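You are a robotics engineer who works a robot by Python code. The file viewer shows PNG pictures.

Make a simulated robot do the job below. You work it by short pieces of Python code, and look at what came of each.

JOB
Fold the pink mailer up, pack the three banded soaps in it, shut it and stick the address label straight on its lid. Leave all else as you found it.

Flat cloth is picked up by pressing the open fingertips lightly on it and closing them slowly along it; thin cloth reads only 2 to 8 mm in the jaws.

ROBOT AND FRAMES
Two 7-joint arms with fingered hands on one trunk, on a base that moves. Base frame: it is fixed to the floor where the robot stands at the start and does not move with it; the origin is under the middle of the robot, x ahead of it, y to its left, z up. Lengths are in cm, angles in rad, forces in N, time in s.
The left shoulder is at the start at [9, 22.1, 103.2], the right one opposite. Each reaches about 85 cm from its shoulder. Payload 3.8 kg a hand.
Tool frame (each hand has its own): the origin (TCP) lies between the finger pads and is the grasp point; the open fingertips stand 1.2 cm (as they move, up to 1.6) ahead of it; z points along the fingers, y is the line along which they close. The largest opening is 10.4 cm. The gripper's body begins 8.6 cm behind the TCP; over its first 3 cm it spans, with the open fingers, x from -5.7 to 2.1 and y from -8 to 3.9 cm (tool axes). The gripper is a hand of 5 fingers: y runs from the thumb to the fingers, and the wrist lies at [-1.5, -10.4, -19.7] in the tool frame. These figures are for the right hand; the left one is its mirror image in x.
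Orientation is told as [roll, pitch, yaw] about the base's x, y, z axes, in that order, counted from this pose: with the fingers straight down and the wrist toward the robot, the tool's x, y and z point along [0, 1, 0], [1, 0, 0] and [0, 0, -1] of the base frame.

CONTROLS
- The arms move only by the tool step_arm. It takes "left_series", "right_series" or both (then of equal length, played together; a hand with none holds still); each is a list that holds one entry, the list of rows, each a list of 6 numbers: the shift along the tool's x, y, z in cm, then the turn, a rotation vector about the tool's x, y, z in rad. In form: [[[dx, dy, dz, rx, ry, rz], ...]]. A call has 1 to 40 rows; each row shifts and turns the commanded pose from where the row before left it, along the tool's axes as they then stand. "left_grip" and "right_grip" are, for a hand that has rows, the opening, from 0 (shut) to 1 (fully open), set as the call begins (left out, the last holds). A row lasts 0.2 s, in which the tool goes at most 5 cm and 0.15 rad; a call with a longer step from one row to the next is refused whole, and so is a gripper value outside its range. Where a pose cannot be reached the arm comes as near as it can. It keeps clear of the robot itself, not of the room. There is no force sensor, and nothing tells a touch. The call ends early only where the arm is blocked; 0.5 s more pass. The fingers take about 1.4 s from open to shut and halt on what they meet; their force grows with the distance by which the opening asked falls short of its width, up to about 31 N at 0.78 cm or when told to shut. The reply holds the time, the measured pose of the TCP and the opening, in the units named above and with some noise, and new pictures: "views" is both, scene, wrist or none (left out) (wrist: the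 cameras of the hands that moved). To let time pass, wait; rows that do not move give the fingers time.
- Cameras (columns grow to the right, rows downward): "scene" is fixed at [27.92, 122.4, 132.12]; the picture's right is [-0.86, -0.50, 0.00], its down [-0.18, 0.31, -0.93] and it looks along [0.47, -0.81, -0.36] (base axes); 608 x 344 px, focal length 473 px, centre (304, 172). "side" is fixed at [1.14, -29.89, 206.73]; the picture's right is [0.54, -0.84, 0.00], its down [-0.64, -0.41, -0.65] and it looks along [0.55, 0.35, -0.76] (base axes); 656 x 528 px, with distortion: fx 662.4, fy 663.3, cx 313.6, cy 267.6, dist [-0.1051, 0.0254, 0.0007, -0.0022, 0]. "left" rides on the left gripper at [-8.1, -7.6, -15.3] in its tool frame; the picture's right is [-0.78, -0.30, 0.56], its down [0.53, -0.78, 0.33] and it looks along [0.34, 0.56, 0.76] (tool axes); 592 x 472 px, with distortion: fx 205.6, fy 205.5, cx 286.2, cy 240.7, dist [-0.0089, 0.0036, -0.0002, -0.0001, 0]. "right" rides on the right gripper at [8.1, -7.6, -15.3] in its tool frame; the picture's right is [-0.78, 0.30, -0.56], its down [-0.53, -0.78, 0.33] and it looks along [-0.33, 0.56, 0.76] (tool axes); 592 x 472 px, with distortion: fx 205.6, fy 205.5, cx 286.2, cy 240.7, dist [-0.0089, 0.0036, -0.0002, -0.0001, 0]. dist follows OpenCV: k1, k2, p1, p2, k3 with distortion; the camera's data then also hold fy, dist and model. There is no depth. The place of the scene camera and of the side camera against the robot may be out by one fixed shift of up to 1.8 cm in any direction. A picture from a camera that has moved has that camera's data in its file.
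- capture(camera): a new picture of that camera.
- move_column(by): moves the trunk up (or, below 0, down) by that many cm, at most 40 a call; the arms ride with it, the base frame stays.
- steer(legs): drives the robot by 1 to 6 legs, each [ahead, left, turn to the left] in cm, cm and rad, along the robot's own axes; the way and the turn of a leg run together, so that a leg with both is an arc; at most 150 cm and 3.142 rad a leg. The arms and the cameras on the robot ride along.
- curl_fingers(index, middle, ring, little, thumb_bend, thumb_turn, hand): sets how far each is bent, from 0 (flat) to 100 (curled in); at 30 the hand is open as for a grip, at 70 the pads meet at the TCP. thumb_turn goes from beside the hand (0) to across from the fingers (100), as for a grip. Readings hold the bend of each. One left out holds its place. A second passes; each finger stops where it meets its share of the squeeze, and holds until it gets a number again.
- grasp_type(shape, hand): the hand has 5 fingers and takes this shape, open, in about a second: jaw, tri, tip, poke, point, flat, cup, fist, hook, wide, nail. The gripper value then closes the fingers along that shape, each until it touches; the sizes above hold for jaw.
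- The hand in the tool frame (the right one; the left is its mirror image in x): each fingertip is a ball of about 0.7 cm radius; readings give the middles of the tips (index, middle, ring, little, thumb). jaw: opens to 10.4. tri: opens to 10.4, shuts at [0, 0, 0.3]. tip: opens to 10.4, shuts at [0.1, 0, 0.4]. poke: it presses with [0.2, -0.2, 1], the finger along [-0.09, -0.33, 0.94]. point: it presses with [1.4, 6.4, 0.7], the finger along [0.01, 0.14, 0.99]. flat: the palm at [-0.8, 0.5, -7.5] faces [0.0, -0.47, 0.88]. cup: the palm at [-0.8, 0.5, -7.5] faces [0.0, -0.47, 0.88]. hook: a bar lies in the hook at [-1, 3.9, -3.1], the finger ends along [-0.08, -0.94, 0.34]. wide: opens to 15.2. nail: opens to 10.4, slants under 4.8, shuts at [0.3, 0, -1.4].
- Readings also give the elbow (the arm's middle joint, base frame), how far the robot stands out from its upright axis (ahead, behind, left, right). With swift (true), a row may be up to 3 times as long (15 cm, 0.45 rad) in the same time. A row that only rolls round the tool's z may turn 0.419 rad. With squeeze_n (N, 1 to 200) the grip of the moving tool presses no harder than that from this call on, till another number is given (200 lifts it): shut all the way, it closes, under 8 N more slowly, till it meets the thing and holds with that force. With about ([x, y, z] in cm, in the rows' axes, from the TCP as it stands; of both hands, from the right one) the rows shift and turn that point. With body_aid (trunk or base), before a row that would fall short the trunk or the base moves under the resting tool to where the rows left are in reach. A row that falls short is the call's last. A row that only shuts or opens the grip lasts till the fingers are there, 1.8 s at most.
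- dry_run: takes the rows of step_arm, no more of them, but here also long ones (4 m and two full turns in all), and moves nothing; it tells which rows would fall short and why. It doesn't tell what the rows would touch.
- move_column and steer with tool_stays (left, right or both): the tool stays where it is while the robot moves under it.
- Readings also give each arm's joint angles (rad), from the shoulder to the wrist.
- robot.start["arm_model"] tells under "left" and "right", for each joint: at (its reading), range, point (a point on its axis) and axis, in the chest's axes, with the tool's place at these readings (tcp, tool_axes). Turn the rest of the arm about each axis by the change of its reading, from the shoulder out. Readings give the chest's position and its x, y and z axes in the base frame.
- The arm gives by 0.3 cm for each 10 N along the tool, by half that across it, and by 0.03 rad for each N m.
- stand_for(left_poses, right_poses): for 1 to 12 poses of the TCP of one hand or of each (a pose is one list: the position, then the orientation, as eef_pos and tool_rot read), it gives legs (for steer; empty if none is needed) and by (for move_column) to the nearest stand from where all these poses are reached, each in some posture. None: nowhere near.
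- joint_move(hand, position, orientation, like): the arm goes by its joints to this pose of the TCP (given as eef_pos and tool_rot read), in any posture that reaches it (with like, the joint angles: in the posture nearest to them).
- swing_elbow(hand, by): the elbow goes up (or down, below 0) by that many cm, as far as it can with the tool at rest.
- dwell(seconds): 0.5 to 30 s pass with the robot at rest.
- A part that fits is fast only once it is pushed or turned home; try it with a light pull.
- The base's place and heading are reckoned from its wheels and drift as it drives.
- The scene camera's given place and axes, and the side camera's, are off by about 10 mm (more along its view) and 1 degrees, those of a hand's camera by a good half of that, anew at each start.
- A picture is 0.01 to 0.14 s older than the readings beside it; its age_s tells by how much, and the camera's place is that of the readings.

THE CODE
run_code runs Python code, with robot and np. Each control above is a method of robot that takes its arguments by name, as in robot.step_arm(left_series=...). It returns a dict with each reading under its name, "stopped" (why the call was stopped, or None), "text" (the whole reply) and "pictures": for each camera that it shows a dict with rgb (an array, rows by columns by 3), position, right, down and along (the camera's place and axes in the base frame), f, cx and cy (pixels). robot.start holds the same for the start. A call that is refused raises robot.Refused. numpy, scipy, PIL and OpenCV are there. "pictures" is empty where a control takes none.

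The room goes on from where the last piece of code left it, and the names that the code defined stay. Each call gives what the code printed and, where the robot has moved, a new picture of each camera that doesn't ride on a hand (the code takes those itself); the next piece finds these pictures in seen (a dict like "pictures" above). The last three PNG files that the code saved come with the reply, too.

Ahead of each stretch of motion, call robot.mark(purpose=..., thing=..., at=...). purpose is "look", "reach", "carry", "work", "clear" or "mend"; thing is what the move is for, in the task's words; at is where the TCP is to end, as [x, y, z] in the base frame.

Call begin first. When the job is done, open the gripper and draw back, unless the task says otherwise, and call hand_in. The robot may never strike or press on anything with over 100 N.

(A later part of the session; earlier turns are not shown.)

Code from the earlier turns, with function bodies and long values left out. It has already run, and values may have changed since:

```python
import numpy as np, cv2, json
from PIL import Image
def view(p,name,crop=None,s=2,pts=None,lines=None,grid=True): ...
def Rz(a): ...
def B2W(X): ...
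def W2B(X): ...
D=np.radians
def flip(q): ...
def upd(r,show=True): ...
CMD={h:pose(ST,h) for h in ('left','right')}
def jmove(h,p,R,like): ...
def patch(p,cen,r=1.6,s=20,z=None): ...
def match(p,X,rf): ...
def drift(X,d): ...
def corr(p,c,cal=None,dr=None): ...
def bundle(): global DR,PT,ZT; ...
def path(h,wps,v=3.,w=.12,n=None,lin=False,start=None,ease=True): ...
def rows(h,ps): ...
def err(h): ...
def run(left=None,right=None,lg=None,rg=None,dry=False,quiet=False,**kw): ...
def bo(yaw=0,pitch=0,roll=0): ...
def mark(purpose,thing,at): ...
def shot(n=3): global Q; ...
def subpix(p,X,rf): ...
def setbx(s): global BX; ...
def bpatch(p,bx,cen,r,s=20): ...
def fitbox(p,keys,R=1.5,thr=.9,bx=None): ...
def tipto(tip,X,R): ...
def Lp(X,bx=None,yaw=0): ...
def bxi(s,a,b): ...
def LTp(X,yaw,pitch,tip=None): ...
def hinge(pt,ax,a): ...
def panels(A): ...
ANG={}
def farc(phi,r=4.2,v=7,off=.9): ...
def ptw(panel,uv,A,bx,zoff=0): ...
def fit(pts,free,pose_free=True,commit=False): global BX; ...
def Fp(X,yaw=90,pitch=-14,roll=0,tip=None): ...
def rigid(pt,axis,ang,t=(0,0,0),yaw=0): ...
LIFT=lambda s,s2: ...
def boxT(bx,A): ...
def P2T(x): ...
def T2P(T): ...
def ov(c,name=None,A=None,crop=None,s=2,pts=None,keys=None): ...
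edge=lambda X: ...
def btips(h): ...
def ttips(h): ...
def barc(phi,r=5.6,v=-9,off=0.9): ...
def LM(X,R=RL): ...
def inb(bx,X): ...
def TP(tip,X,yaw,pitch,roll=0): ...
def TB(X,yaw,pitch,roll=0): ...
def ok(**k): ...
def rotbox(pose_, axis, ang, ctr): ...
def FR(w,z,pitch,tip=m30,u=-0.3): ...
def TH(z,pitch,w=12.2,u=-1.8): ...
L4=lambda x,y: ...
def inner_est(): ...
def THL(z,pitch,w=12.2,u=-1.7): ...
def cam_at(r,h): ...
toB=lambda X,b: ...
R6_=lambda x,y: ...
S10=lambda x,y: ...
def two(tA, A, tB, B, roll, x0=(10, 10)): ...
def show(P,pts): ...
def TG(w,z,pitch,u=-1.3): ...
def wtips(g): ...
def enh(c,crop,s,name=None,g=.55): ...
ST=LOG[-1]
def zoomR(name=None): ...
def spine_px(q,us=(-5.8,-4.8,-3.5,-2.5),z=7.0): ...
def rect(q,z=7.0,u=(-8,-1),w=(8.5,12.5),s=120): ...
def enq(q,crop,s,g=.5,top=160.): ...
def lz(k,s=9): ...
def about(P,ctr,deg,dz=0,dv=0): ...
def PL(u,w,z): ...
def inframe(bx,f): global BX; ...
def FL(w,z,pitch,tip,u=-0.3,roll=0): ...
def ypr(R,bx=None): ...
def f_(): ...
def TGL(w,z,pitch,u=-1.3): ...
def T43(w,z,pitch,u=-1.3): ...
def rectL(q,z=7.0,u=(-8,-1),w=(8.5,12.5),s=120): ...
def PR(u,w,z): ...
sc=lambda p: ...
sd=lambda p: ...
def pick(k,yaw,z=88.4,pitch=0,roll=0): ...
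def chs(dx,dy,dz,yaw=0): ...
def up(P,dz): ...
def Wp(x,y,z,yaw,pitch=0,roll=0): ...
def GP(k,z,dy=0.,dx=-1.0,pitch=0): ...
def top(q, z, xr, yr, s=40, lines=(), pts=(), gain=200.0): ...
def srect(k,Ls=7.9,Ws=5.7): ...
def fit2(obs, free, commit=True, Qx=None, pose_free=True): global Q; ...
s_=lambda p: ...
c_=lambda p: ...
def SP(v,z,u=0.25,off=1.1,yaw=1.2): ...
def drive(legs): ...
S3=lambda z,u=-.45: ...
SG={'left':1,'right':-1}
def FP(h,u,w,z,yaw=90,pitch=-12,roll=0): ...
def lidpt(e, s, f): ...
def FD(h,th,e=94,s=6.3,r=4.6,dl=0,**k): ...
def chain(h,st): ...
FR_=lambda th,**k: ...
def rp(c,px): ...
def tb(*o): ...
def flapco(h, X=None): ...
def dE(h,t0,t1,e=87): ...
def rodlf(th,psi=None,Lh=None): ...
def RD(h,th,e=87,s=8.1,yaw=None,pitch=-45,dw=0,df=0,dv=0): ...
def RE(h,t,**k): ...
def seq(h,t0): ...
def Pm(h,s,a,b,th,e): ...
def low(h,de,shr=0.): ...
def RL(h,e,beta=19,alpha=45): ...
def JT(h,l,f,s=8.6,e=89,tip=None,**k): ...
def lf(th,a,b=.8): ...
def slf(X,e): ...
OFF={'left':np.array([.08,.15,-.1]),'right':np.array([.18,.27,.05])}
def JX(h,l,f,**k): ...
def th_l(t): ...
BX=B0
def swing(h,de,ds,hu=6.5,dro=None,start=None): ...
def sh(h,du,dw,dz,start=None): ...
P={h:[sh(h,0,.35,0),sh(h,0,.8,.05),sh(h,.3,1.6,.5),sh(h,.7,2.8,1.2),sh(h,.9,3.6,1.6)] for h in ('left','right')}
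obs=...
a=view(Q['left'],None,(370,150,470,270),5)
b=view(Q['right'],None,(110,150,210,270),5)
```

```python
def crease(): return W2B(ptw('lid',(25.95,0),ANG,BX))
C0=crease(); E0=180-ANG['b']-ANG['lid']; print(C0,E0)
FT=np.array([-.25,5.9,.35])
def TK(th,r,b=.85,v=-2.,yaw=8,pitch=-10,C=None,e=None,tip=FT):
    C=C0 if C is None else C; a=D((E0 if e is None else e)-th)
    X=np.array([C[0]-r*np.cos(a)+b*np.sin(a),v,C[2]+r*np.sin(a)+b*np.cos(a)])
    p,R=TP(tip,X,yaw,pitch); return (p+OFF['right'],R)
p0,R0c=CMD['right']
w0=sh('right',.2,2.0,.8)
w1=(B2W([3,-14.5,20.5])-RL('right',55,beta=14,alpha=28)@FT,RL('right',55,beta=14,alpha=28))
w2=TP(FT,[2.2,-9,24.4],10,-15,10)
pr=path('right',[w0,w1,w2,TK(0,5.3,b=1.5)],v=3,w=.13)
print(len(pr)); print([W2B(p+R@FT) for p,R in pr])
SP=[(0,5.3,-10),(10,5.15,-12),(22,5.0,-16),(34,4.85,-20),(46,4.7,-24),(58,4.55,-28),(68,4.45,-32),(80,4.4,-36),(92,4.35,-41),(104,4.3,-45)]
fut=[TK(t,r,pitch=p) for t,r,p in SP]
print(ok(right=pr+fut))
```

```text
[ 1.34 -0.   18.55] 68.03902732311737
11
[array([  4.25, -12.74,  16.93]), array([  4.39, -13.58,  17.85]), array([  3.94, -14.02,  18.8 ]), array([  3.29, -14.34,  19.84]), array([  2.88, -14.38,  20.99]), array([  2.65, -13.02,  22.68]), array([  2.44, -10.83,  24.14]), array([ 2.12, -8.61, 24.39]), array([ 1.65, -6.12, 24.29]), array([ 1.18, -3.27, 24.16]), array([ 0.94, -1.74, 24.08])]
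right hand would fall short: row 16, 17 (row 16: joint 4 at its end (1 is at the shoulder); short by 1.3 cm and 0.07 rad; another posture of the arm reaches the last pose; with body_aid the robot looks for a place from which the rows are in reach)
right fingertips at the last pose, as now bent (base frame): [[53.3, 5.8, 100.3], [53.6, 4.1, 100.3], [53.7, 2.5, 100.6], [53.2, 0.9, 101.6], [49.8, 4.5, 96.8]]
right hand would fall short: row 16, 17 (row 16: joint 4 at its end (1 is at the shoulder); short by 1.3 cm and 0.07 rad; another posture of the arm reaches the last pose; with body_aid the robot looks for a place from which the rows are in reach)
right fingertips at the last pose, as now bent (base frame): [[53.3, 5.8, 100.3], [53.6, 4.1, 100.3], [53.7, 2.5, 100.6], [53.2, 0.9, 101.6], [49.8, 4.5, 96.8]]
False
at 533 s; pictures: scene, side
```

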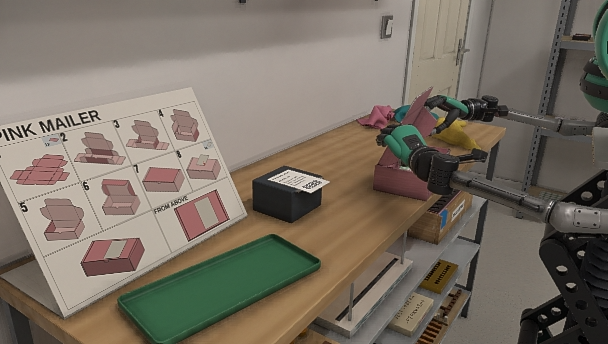

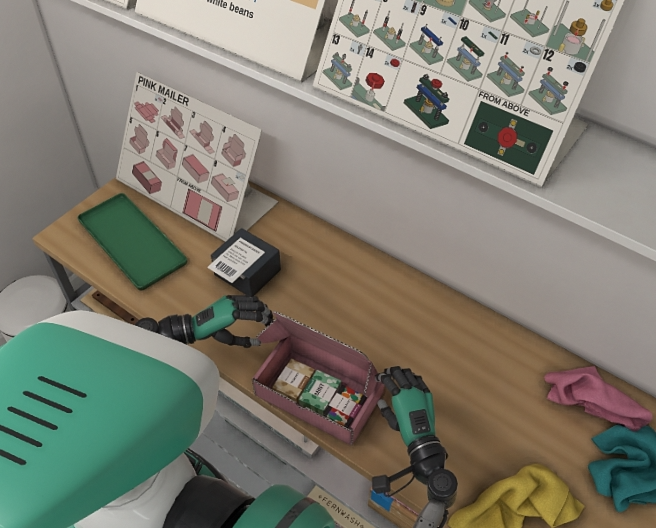

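```python
for v,yw in ((0,4),(1,0),(2,0),(2,-4)):
    pr=path('right',[w0,w1,w2,TK(0,5.3,b=1.5,v=v,yaw=yw)],v=3,w=.13)
    fut=[TK(t,r,pitch=p,v=v,yaw=yw) for t,r,p in SP]
    import io,contextlib
    with contextlib.redirect_stdout(io.StringIO()): t=run(right=pr+fut,dry=True)
    print(v,yw,t[:200])
```

```text
0 4 every row is in reach
right fingertips at the last pose, as now bent (base frame): [[53.2, 7.9, 100.3], [53.4, 6.3, 100.3], [53.4, 4.7, 100.6], [52.8, 3.1, 101.6], [49.6, 7.0, 96.8]]
1 0 every row is in reach
right fingertips at the last pose, as now bent (base frame): [[53.2, 9.1, 100.3], [53.3, 7.4, 100.3], [53.2, 5.8, 100.6], [52.5, 4.3, 101.6], [49.6, 8.4, 96.8]]
2 0 every row is in reach
right fingertips at the last pose, as now bent (base frame): [[53.2, 10.1, 100.3], [53.3, 8.4, 100.3], [53.2, 6.8, 100.5], [52.5, 5.3, 101.6], [49.5, 9.4, 96.7]]
2 -4 every row is in reach
right fingertips at the last pose, as now bent (base frame): [[53.2, 10.3, 100.3], [53.2, 8.6, 100.3], [53.0, 7.0, 100.6], [52.2, 5.5, 101.6], [49.5, 9.8, 96.8]]
at 533 s; pictures: scene, side
```

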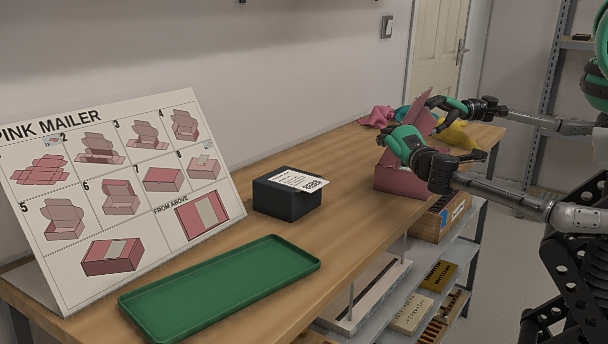

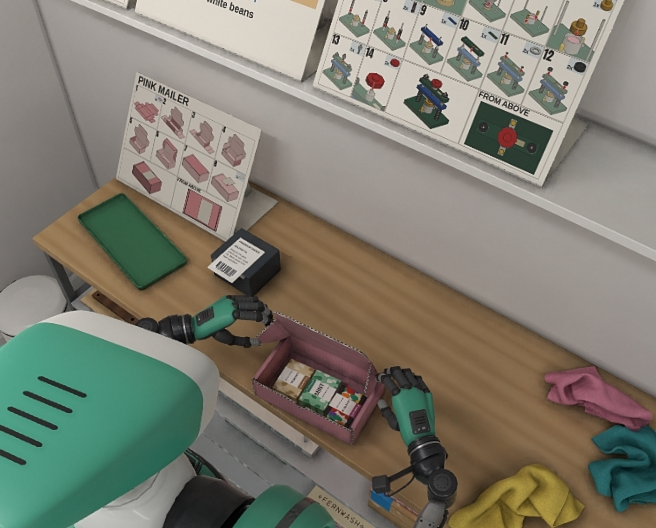

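```python
pr=path('right',[w0,w1,w2,TK(0,5.3,b=1.5,v=1,yaw=0)],v=3,w=.13)
if ok(right=pr):
    mark('reach','tuck flap of the lid',pr[-1][0])
    run(right=pr,rg=1)
    shot(); ov('side','a.png'); ov('left','b.png'); ov('right','c.png')
    print(btips('right'),ST['right_fingertips'],C0)
```

```text
every row is in reach
right fingertips at the last pose, as now bent (base frame): [[55.6, 9.2, 109.4], [55.7, 7.5, 109.4], [55.8, 5.9, 109.7], [55.8, 4.4, 111.0], [50.6, 8.4, 108.6]]
right t 535.5 box [-5.05  1.28 23.51] err [-0.11 -0.23  0.11] [ 0.23 -0.19 -0.19] gap 9.5 bend [32.0, 30.0, 30.0, 30.0, 35.0, 97.0]
["right joints allow a turn about the tool's z of: [0.175, -4.363]"]
[[  0.73   1.83  24.25]
 [  0.85   0.07  24.15]
 [  0.83  -1.45  24.58]
 [  0.28  -2.96  26.37]
 [-10.86   1.31  22.36]] [[0.57, 5.82, 0.3], [-1.19, 5.93, 0.41], [-2.71, 5.99, -0.02], [-4.22, 5.77, -1.88], [0.0, -5.92, 0.1]] [ 1.34 -0.   18.55]
at 536 s; pictures: scene, side, a.png, b.png, c.png
```

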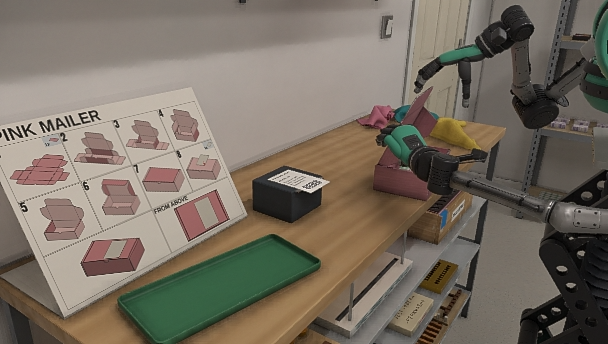

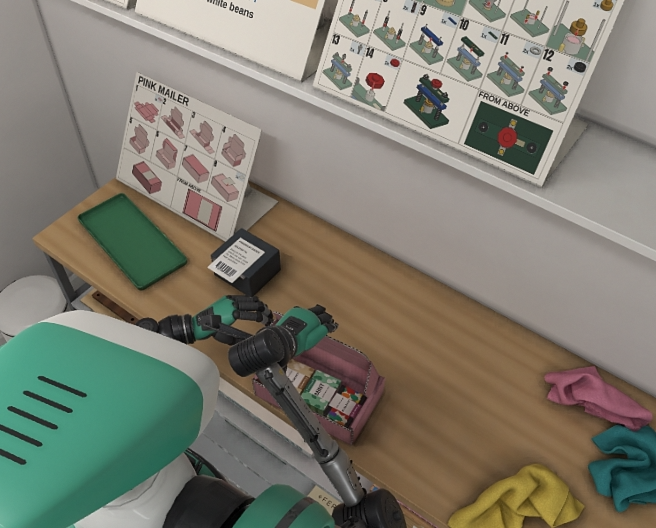

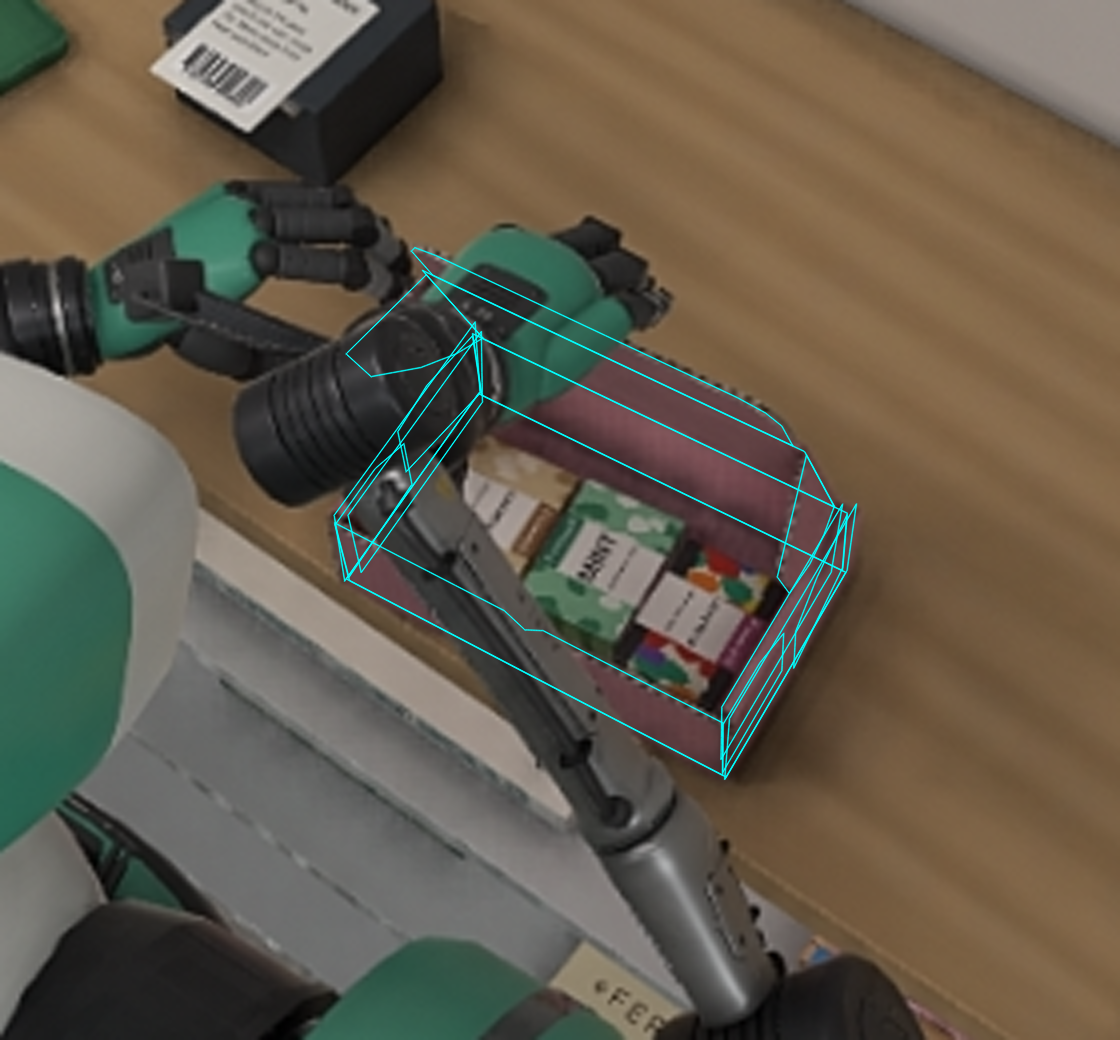

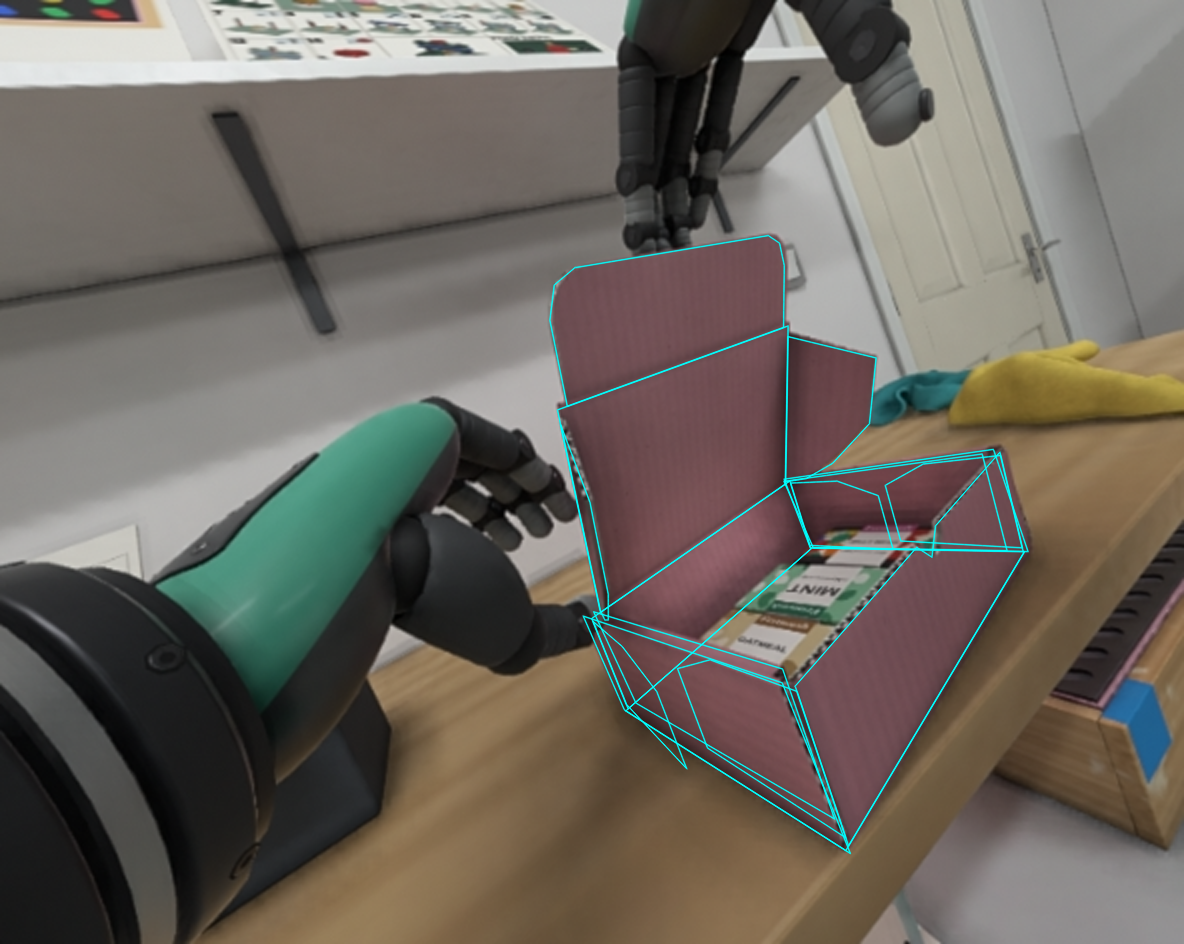

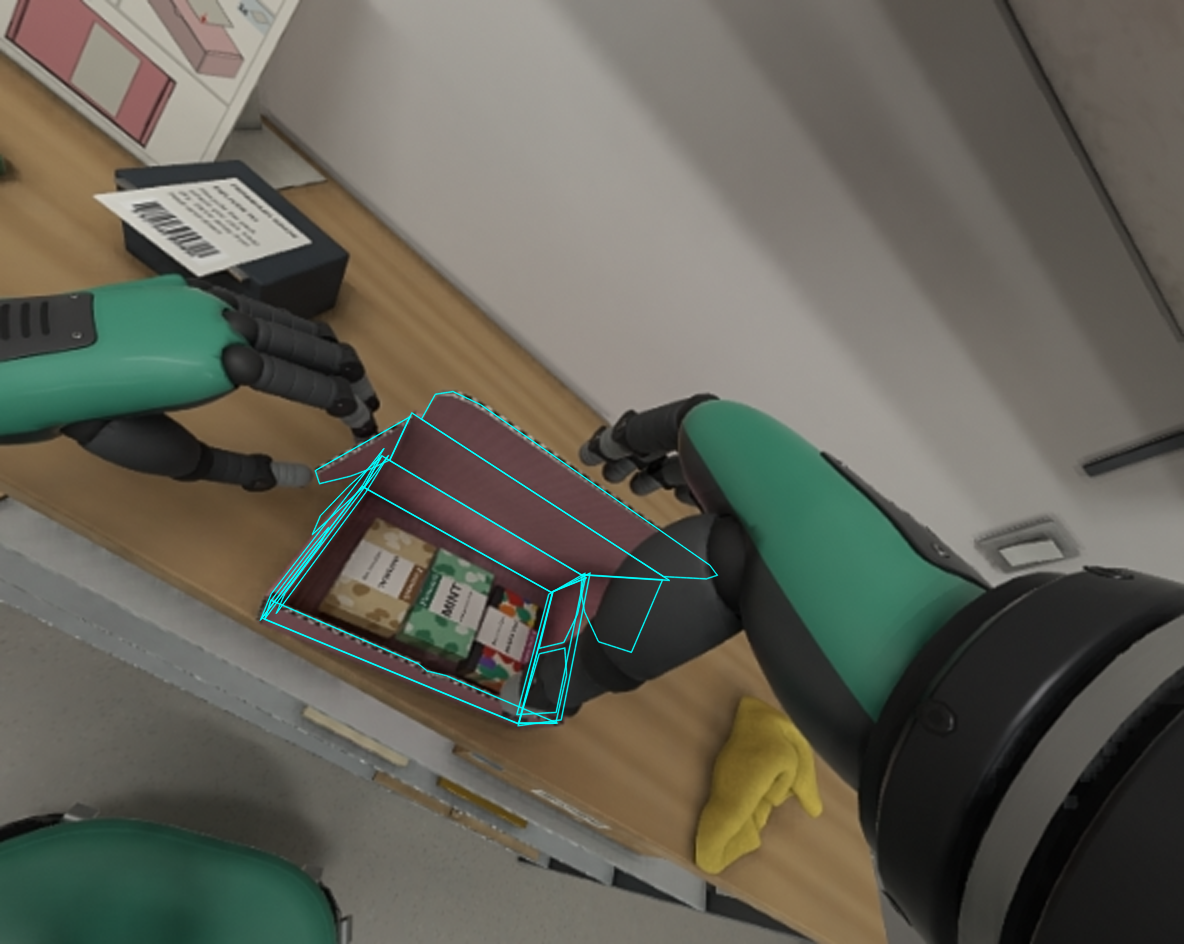

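```python
K=lambda t,r,p,**k: TK(t,r,pitch=p,v=1,yaw=0,**k)
pr=[K(0,5.2,-10,b=1.0)]+[K(t,r,p) for t,r,p in ((8,5.1,-12),(20,4.95,-16),(33,4.8,-20),(46,4.65,-24),(58,4.55,-28),(66,4.45,-31))]
if ok(right=pr):
    mark('work','crease the tuck flap',pr[-1][0])
    run(right=pr)
    ANG['tuck']=66
    shot(); ov('side','a.png'); ov('left','b.png'); ov('right','c.png')
    print(btips('right'))
```

```text
every row is in reach
right fingertips at the last pose, as now bent (base frame): [[55.0, 9.2, 105.6], [55.2, 7.5, 105.5], [55.2, 5.9, 105.9], [54.0, 4.2, 107.4], [44.9, 8.2, 99.7]]
right t 539.7 box [-8.11  1.38 17.58] err [ 0.02 -0.13  0.71] [ 0.3  -1.48 -0.08] gap 9.47 bend [30.0, 28.0, 29.0, 30.0, 35.0, 97.0]
["right joints allow a turn about the tool's z of: [1.047, -5.411]"]
[[ -2.96   2.    20.65]
 [ -2.66   0.23  20.73]
 [ -2.93  -1.29  20.8 ]
 [ -4.26  -2.87  22.25]
 [-13.13   1.35  14.29]]
at 540 s; pictures: scene, side, a.png, b.png, c.png
```

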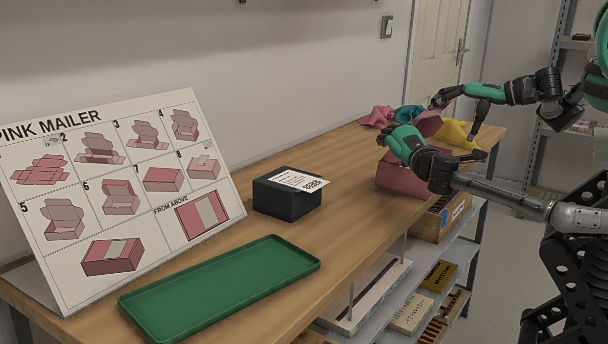

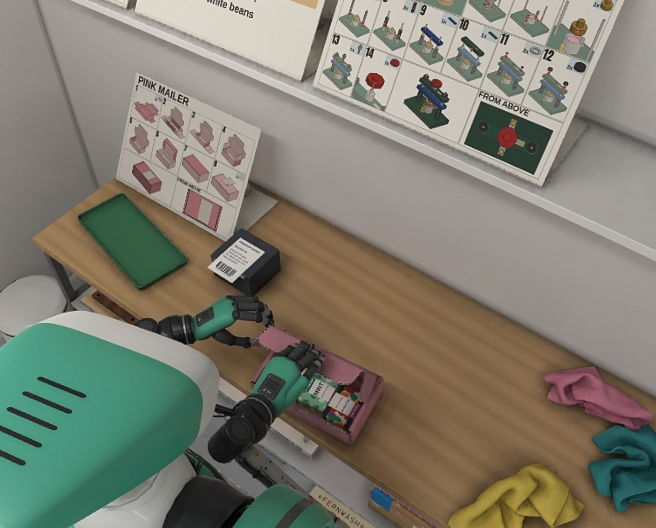

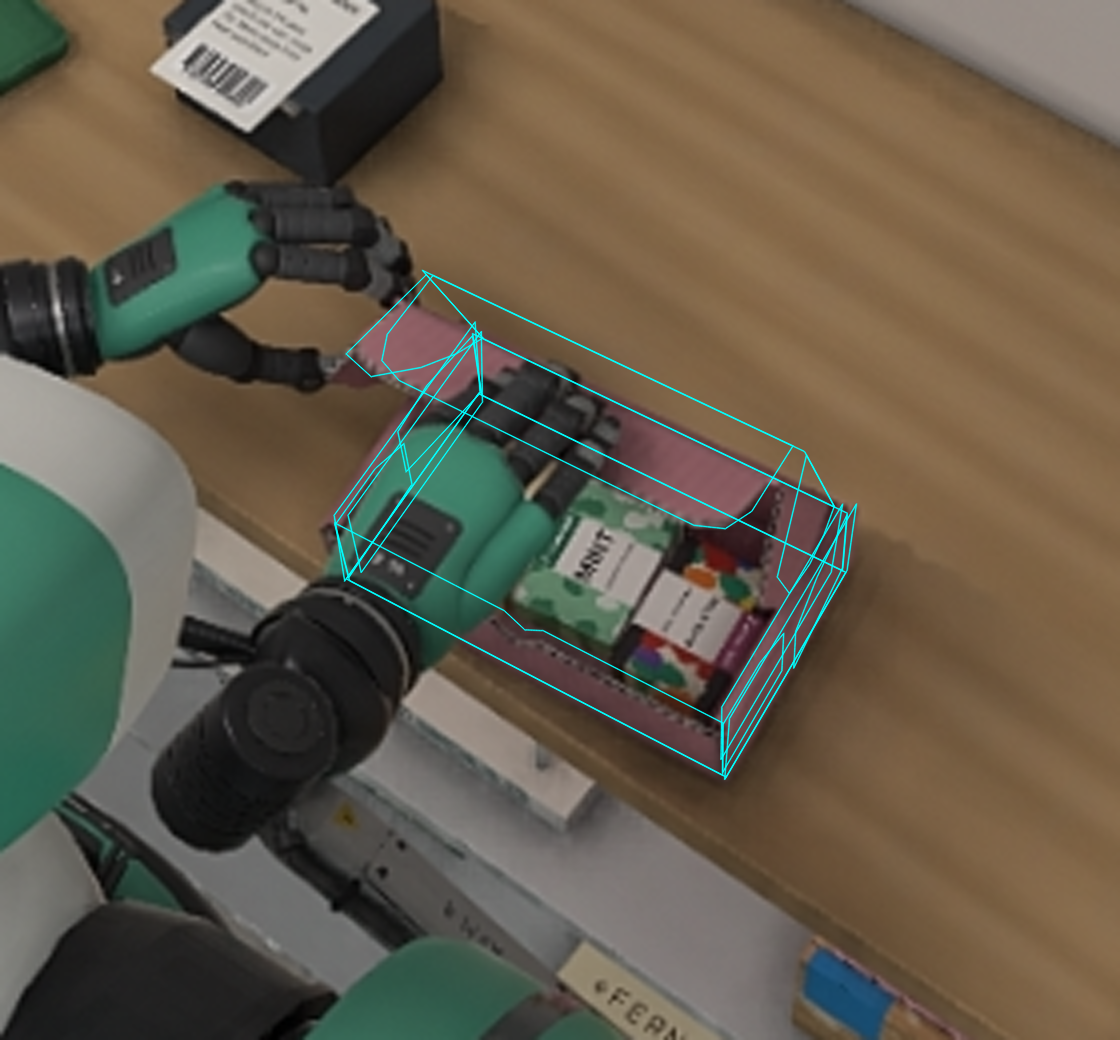

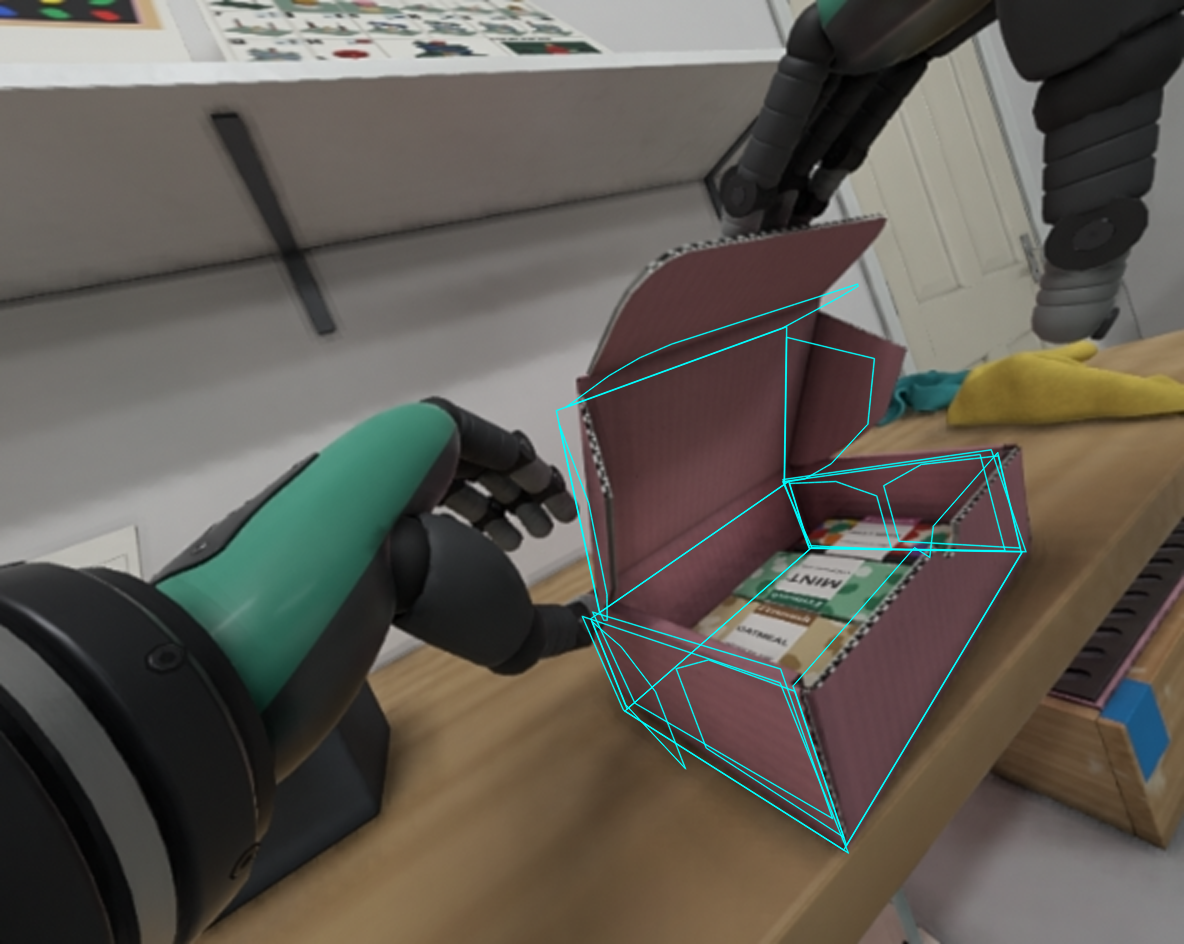

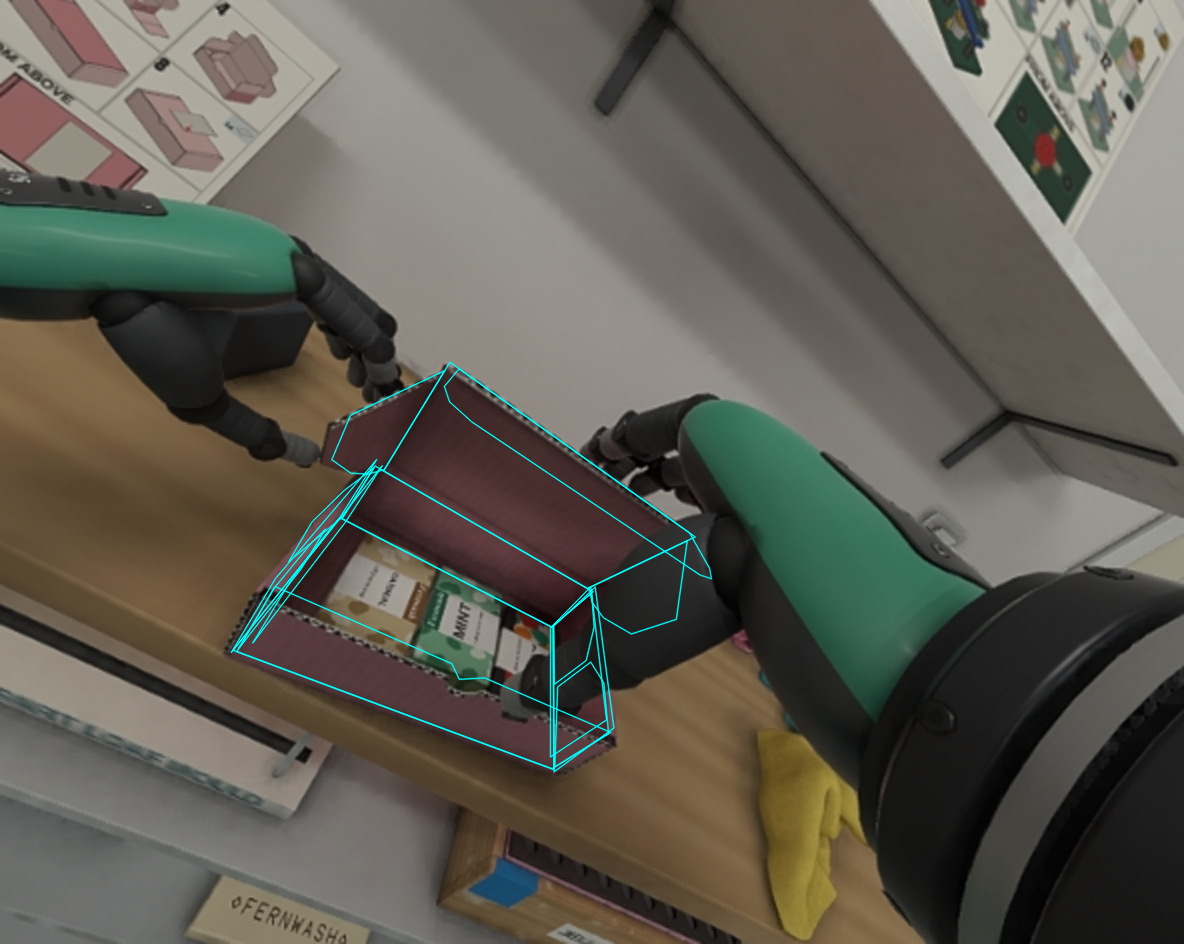

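```python
obs=[('side','f',(-13.1,11),(324,533)),('side','f',(-13.1,-11),(718,735)),('side','floor',(-6.75,-11.3),(722,780)),('side','dL',(23.4,15.8),(328,368)),
('left','lid',(25.95,10.3),(577,378)),('left','dR',(23.4,-15.8),(906,347)),('left','dL',(23.4,15.8),(609,494)),('left','floor',(-6.75,11.1),(846,852)),('left','f',(-13.1,-11),(1017,451)),('left','f',(-13.1,11),(811,691)),('left','b',(13.1,-10.3),(790,474)),('left','floor',(-6.75,-11.1),(1028,552)),('left','tuck',(31.5,-9.0),(884,217)),('left','tuck',(31.95,7.8),(668,256)),
('right','floor',(-6.75,-11.1),(555,773)),('right','floor',(-6.75,11.1),(229,652)),('right','f',(-13.1,11),(258,603)),('right','f',(-13.1,-11),(612,741)),('right','dL',(23.4,15.8),(328,425))]
A1=dict(ANG); B1=dict(BX)
ANG.update(tuck=40,pitch=-5,dz=.5)
fit(obs,['pitch','dz','lid','dL','dR','tuck'],commit=True)
ov('left','b.png'); ov('scene','a.png')
C=crease(); print('crease',C,'tips',btips('right')[:3],ST['right_joint angles'],ST['right_elbow'])
for X in btips('right')[:3]:
    a=D(180-ANG['b']-ANG['lid']+ANG['pitch']-ANG['tuck']); d=X-C; print('r,b',-d[0]*np.cos(a)+d[2]*np.sin(a),d[0]*np.sin(a)+d[2]*np.cos(a),np.degrees(a))
```

```text
[58.09  7.48 85.96] 1.96 {'pitch': np.float64(-5.9), 'dz': np.float64(0.8), 'lid': np.float64(20.2), 'dL': np.float64(63.1), 'dR': np.float64(81.9), 'tuck': np.float64(36.3)} res mm [0.4 2.9 0.7 4.2 2.4 0.1 1.5 1.3 0.9 1.4 5.8 0.4 1.9 4.3 2.7 1.2 4.6 2.6 2.1]
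crease [-1.01  0.   19.1 ] tips [[-2.84  1.92 20.65]
 [-2.53  0.15 20.73]
 [-2.79 -1.37 20.8 ]] [0.464, 0.452, -1.244, 2.384, -0.595, -1.648, 1.133] [27.5, -24.36, 102.83]
r,b 2.2925611782810034 0.684943500380043 23.58649588665927
r,b 2.0400852297858596 0.8800148993959763 23.58649588665927
r,b 2.30589542561685 0.8447566396829654 23.58649588665927
at 540 s; pictures: b.png, a.png
```

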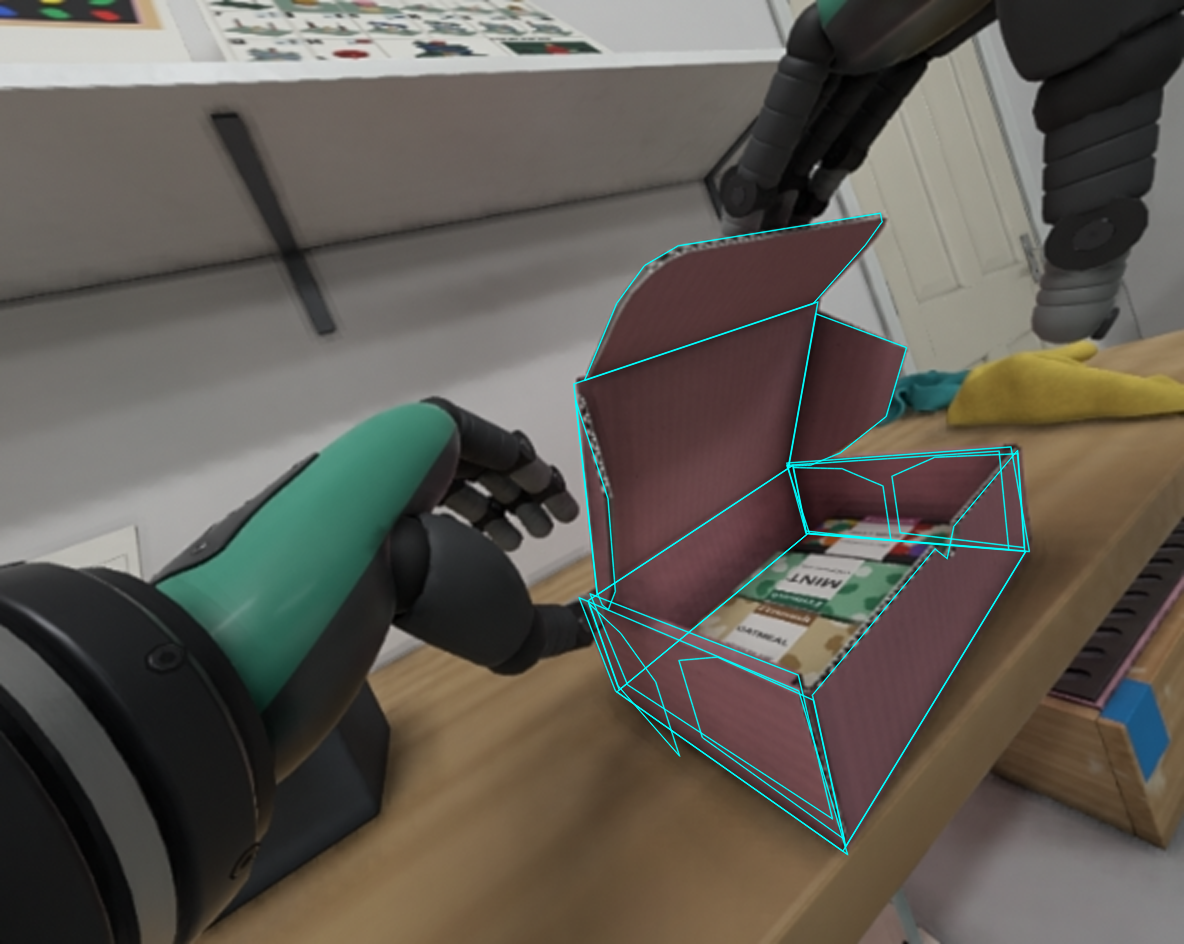

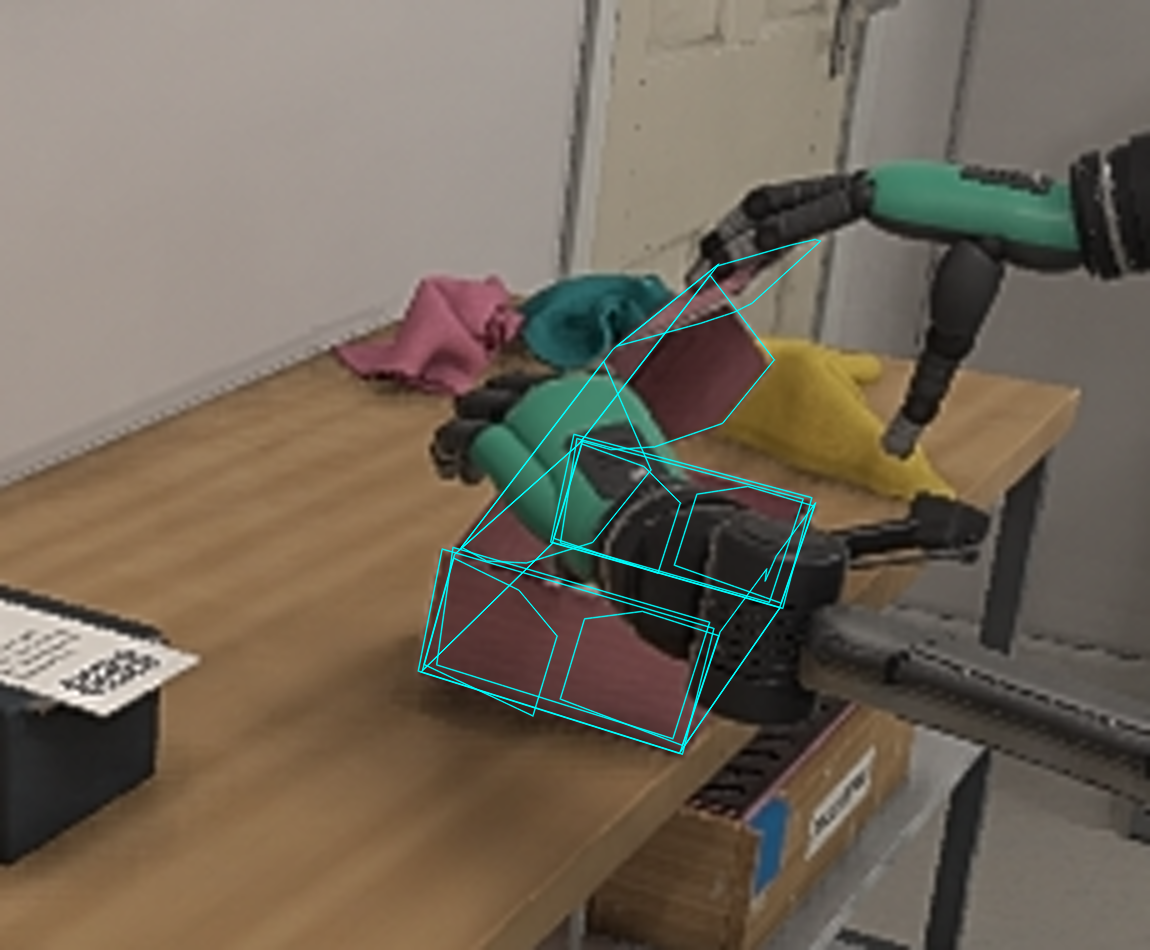

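```python
mark('mend','tuck flap: ease off and lay the fingers flat over its edge',CMD['right'][0])
upd(robot.curl_fingers(index=3,middle=3,ring=3,little=3,hand='right'))
ANG.update(pitch=0,dz=0,tuck=15,lid=18.5)
shot(); ov('side','a.png'); ov('left','b.png'); ov('scene','c.png')
print(btips('right'),ST['right_fingertips'],ST['right_bend'],err('right'))
print([(j['range']) for j in robot.start['arm_model']['right']['joints']] if 'joints' in robot.start['arm_model']['right'] else robot.start['arm_model']['right'])
```

```text
[[ -1.5    2.32  23.33]
 [ -0.6    0.19  22.7 ]
 [ -1.23  -2.06  23.39]
 [ -3.86  -3.82  22.8 ]
 [-13.37   1.08  13.69]] [[1.15, 9.14, -2.09], [-0.98, 9.58, -1.09], [-3.23, 9.39, -2.0], [-4.99, 6.83, -2.85], [-0.05, -6.0, 0.08]] [4.0, 7.0, 3.0, 11.0, 32.0, 100.0] (array([-0.25, -0.26, -0.03]), array([-0.,  0., -0.]))
{'at': [2.1129, 0.63408, -0.9978, 2.10609, -1.68581, 2.00957, -1.78582], 'range': [[-1.15192, 2.96706], [-0.40143, 2.56563], [-2.56563, 2.56563], [0.03491, 2.51327], [-2.86234, 2.86234], [-2.00713, 2.00713], [-3.00197, 3.00197]], 'point': [[3.96, -15.21, 0.02], [3.96, -22.12, 0.02], [10.01, -27.31, 3.66], [24.55, -37.42, 14.29], [24.15, -28.62, 20.72], [19.11, -8.89, 29.83], [23.53, -8.89, 26.55]], 'axis': [array([ 0., -1., -0.]), array([ 0.52,  0.  , -0.86]), array([ 0.69, -0.59,  0.42]), array([-0.71, -0.44,  0.55]), array([-0.23,  0.88,  0.41]), array([-0.58,  0.21, -0.78]), array([ 0.8,  0. , -0.6])], 'slides': [False, False, False, False, False, False, False], 'tcp': [34.7, -7.4, 13.86], 'tool_axes': [[0.0, 1.0, 0.0], [0.9593, 0.0, 0.2824], [0.2824, 0.0, -0.9593]]}
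at 541 s; pictures: scene, side, a.png, b.png, c.png
```

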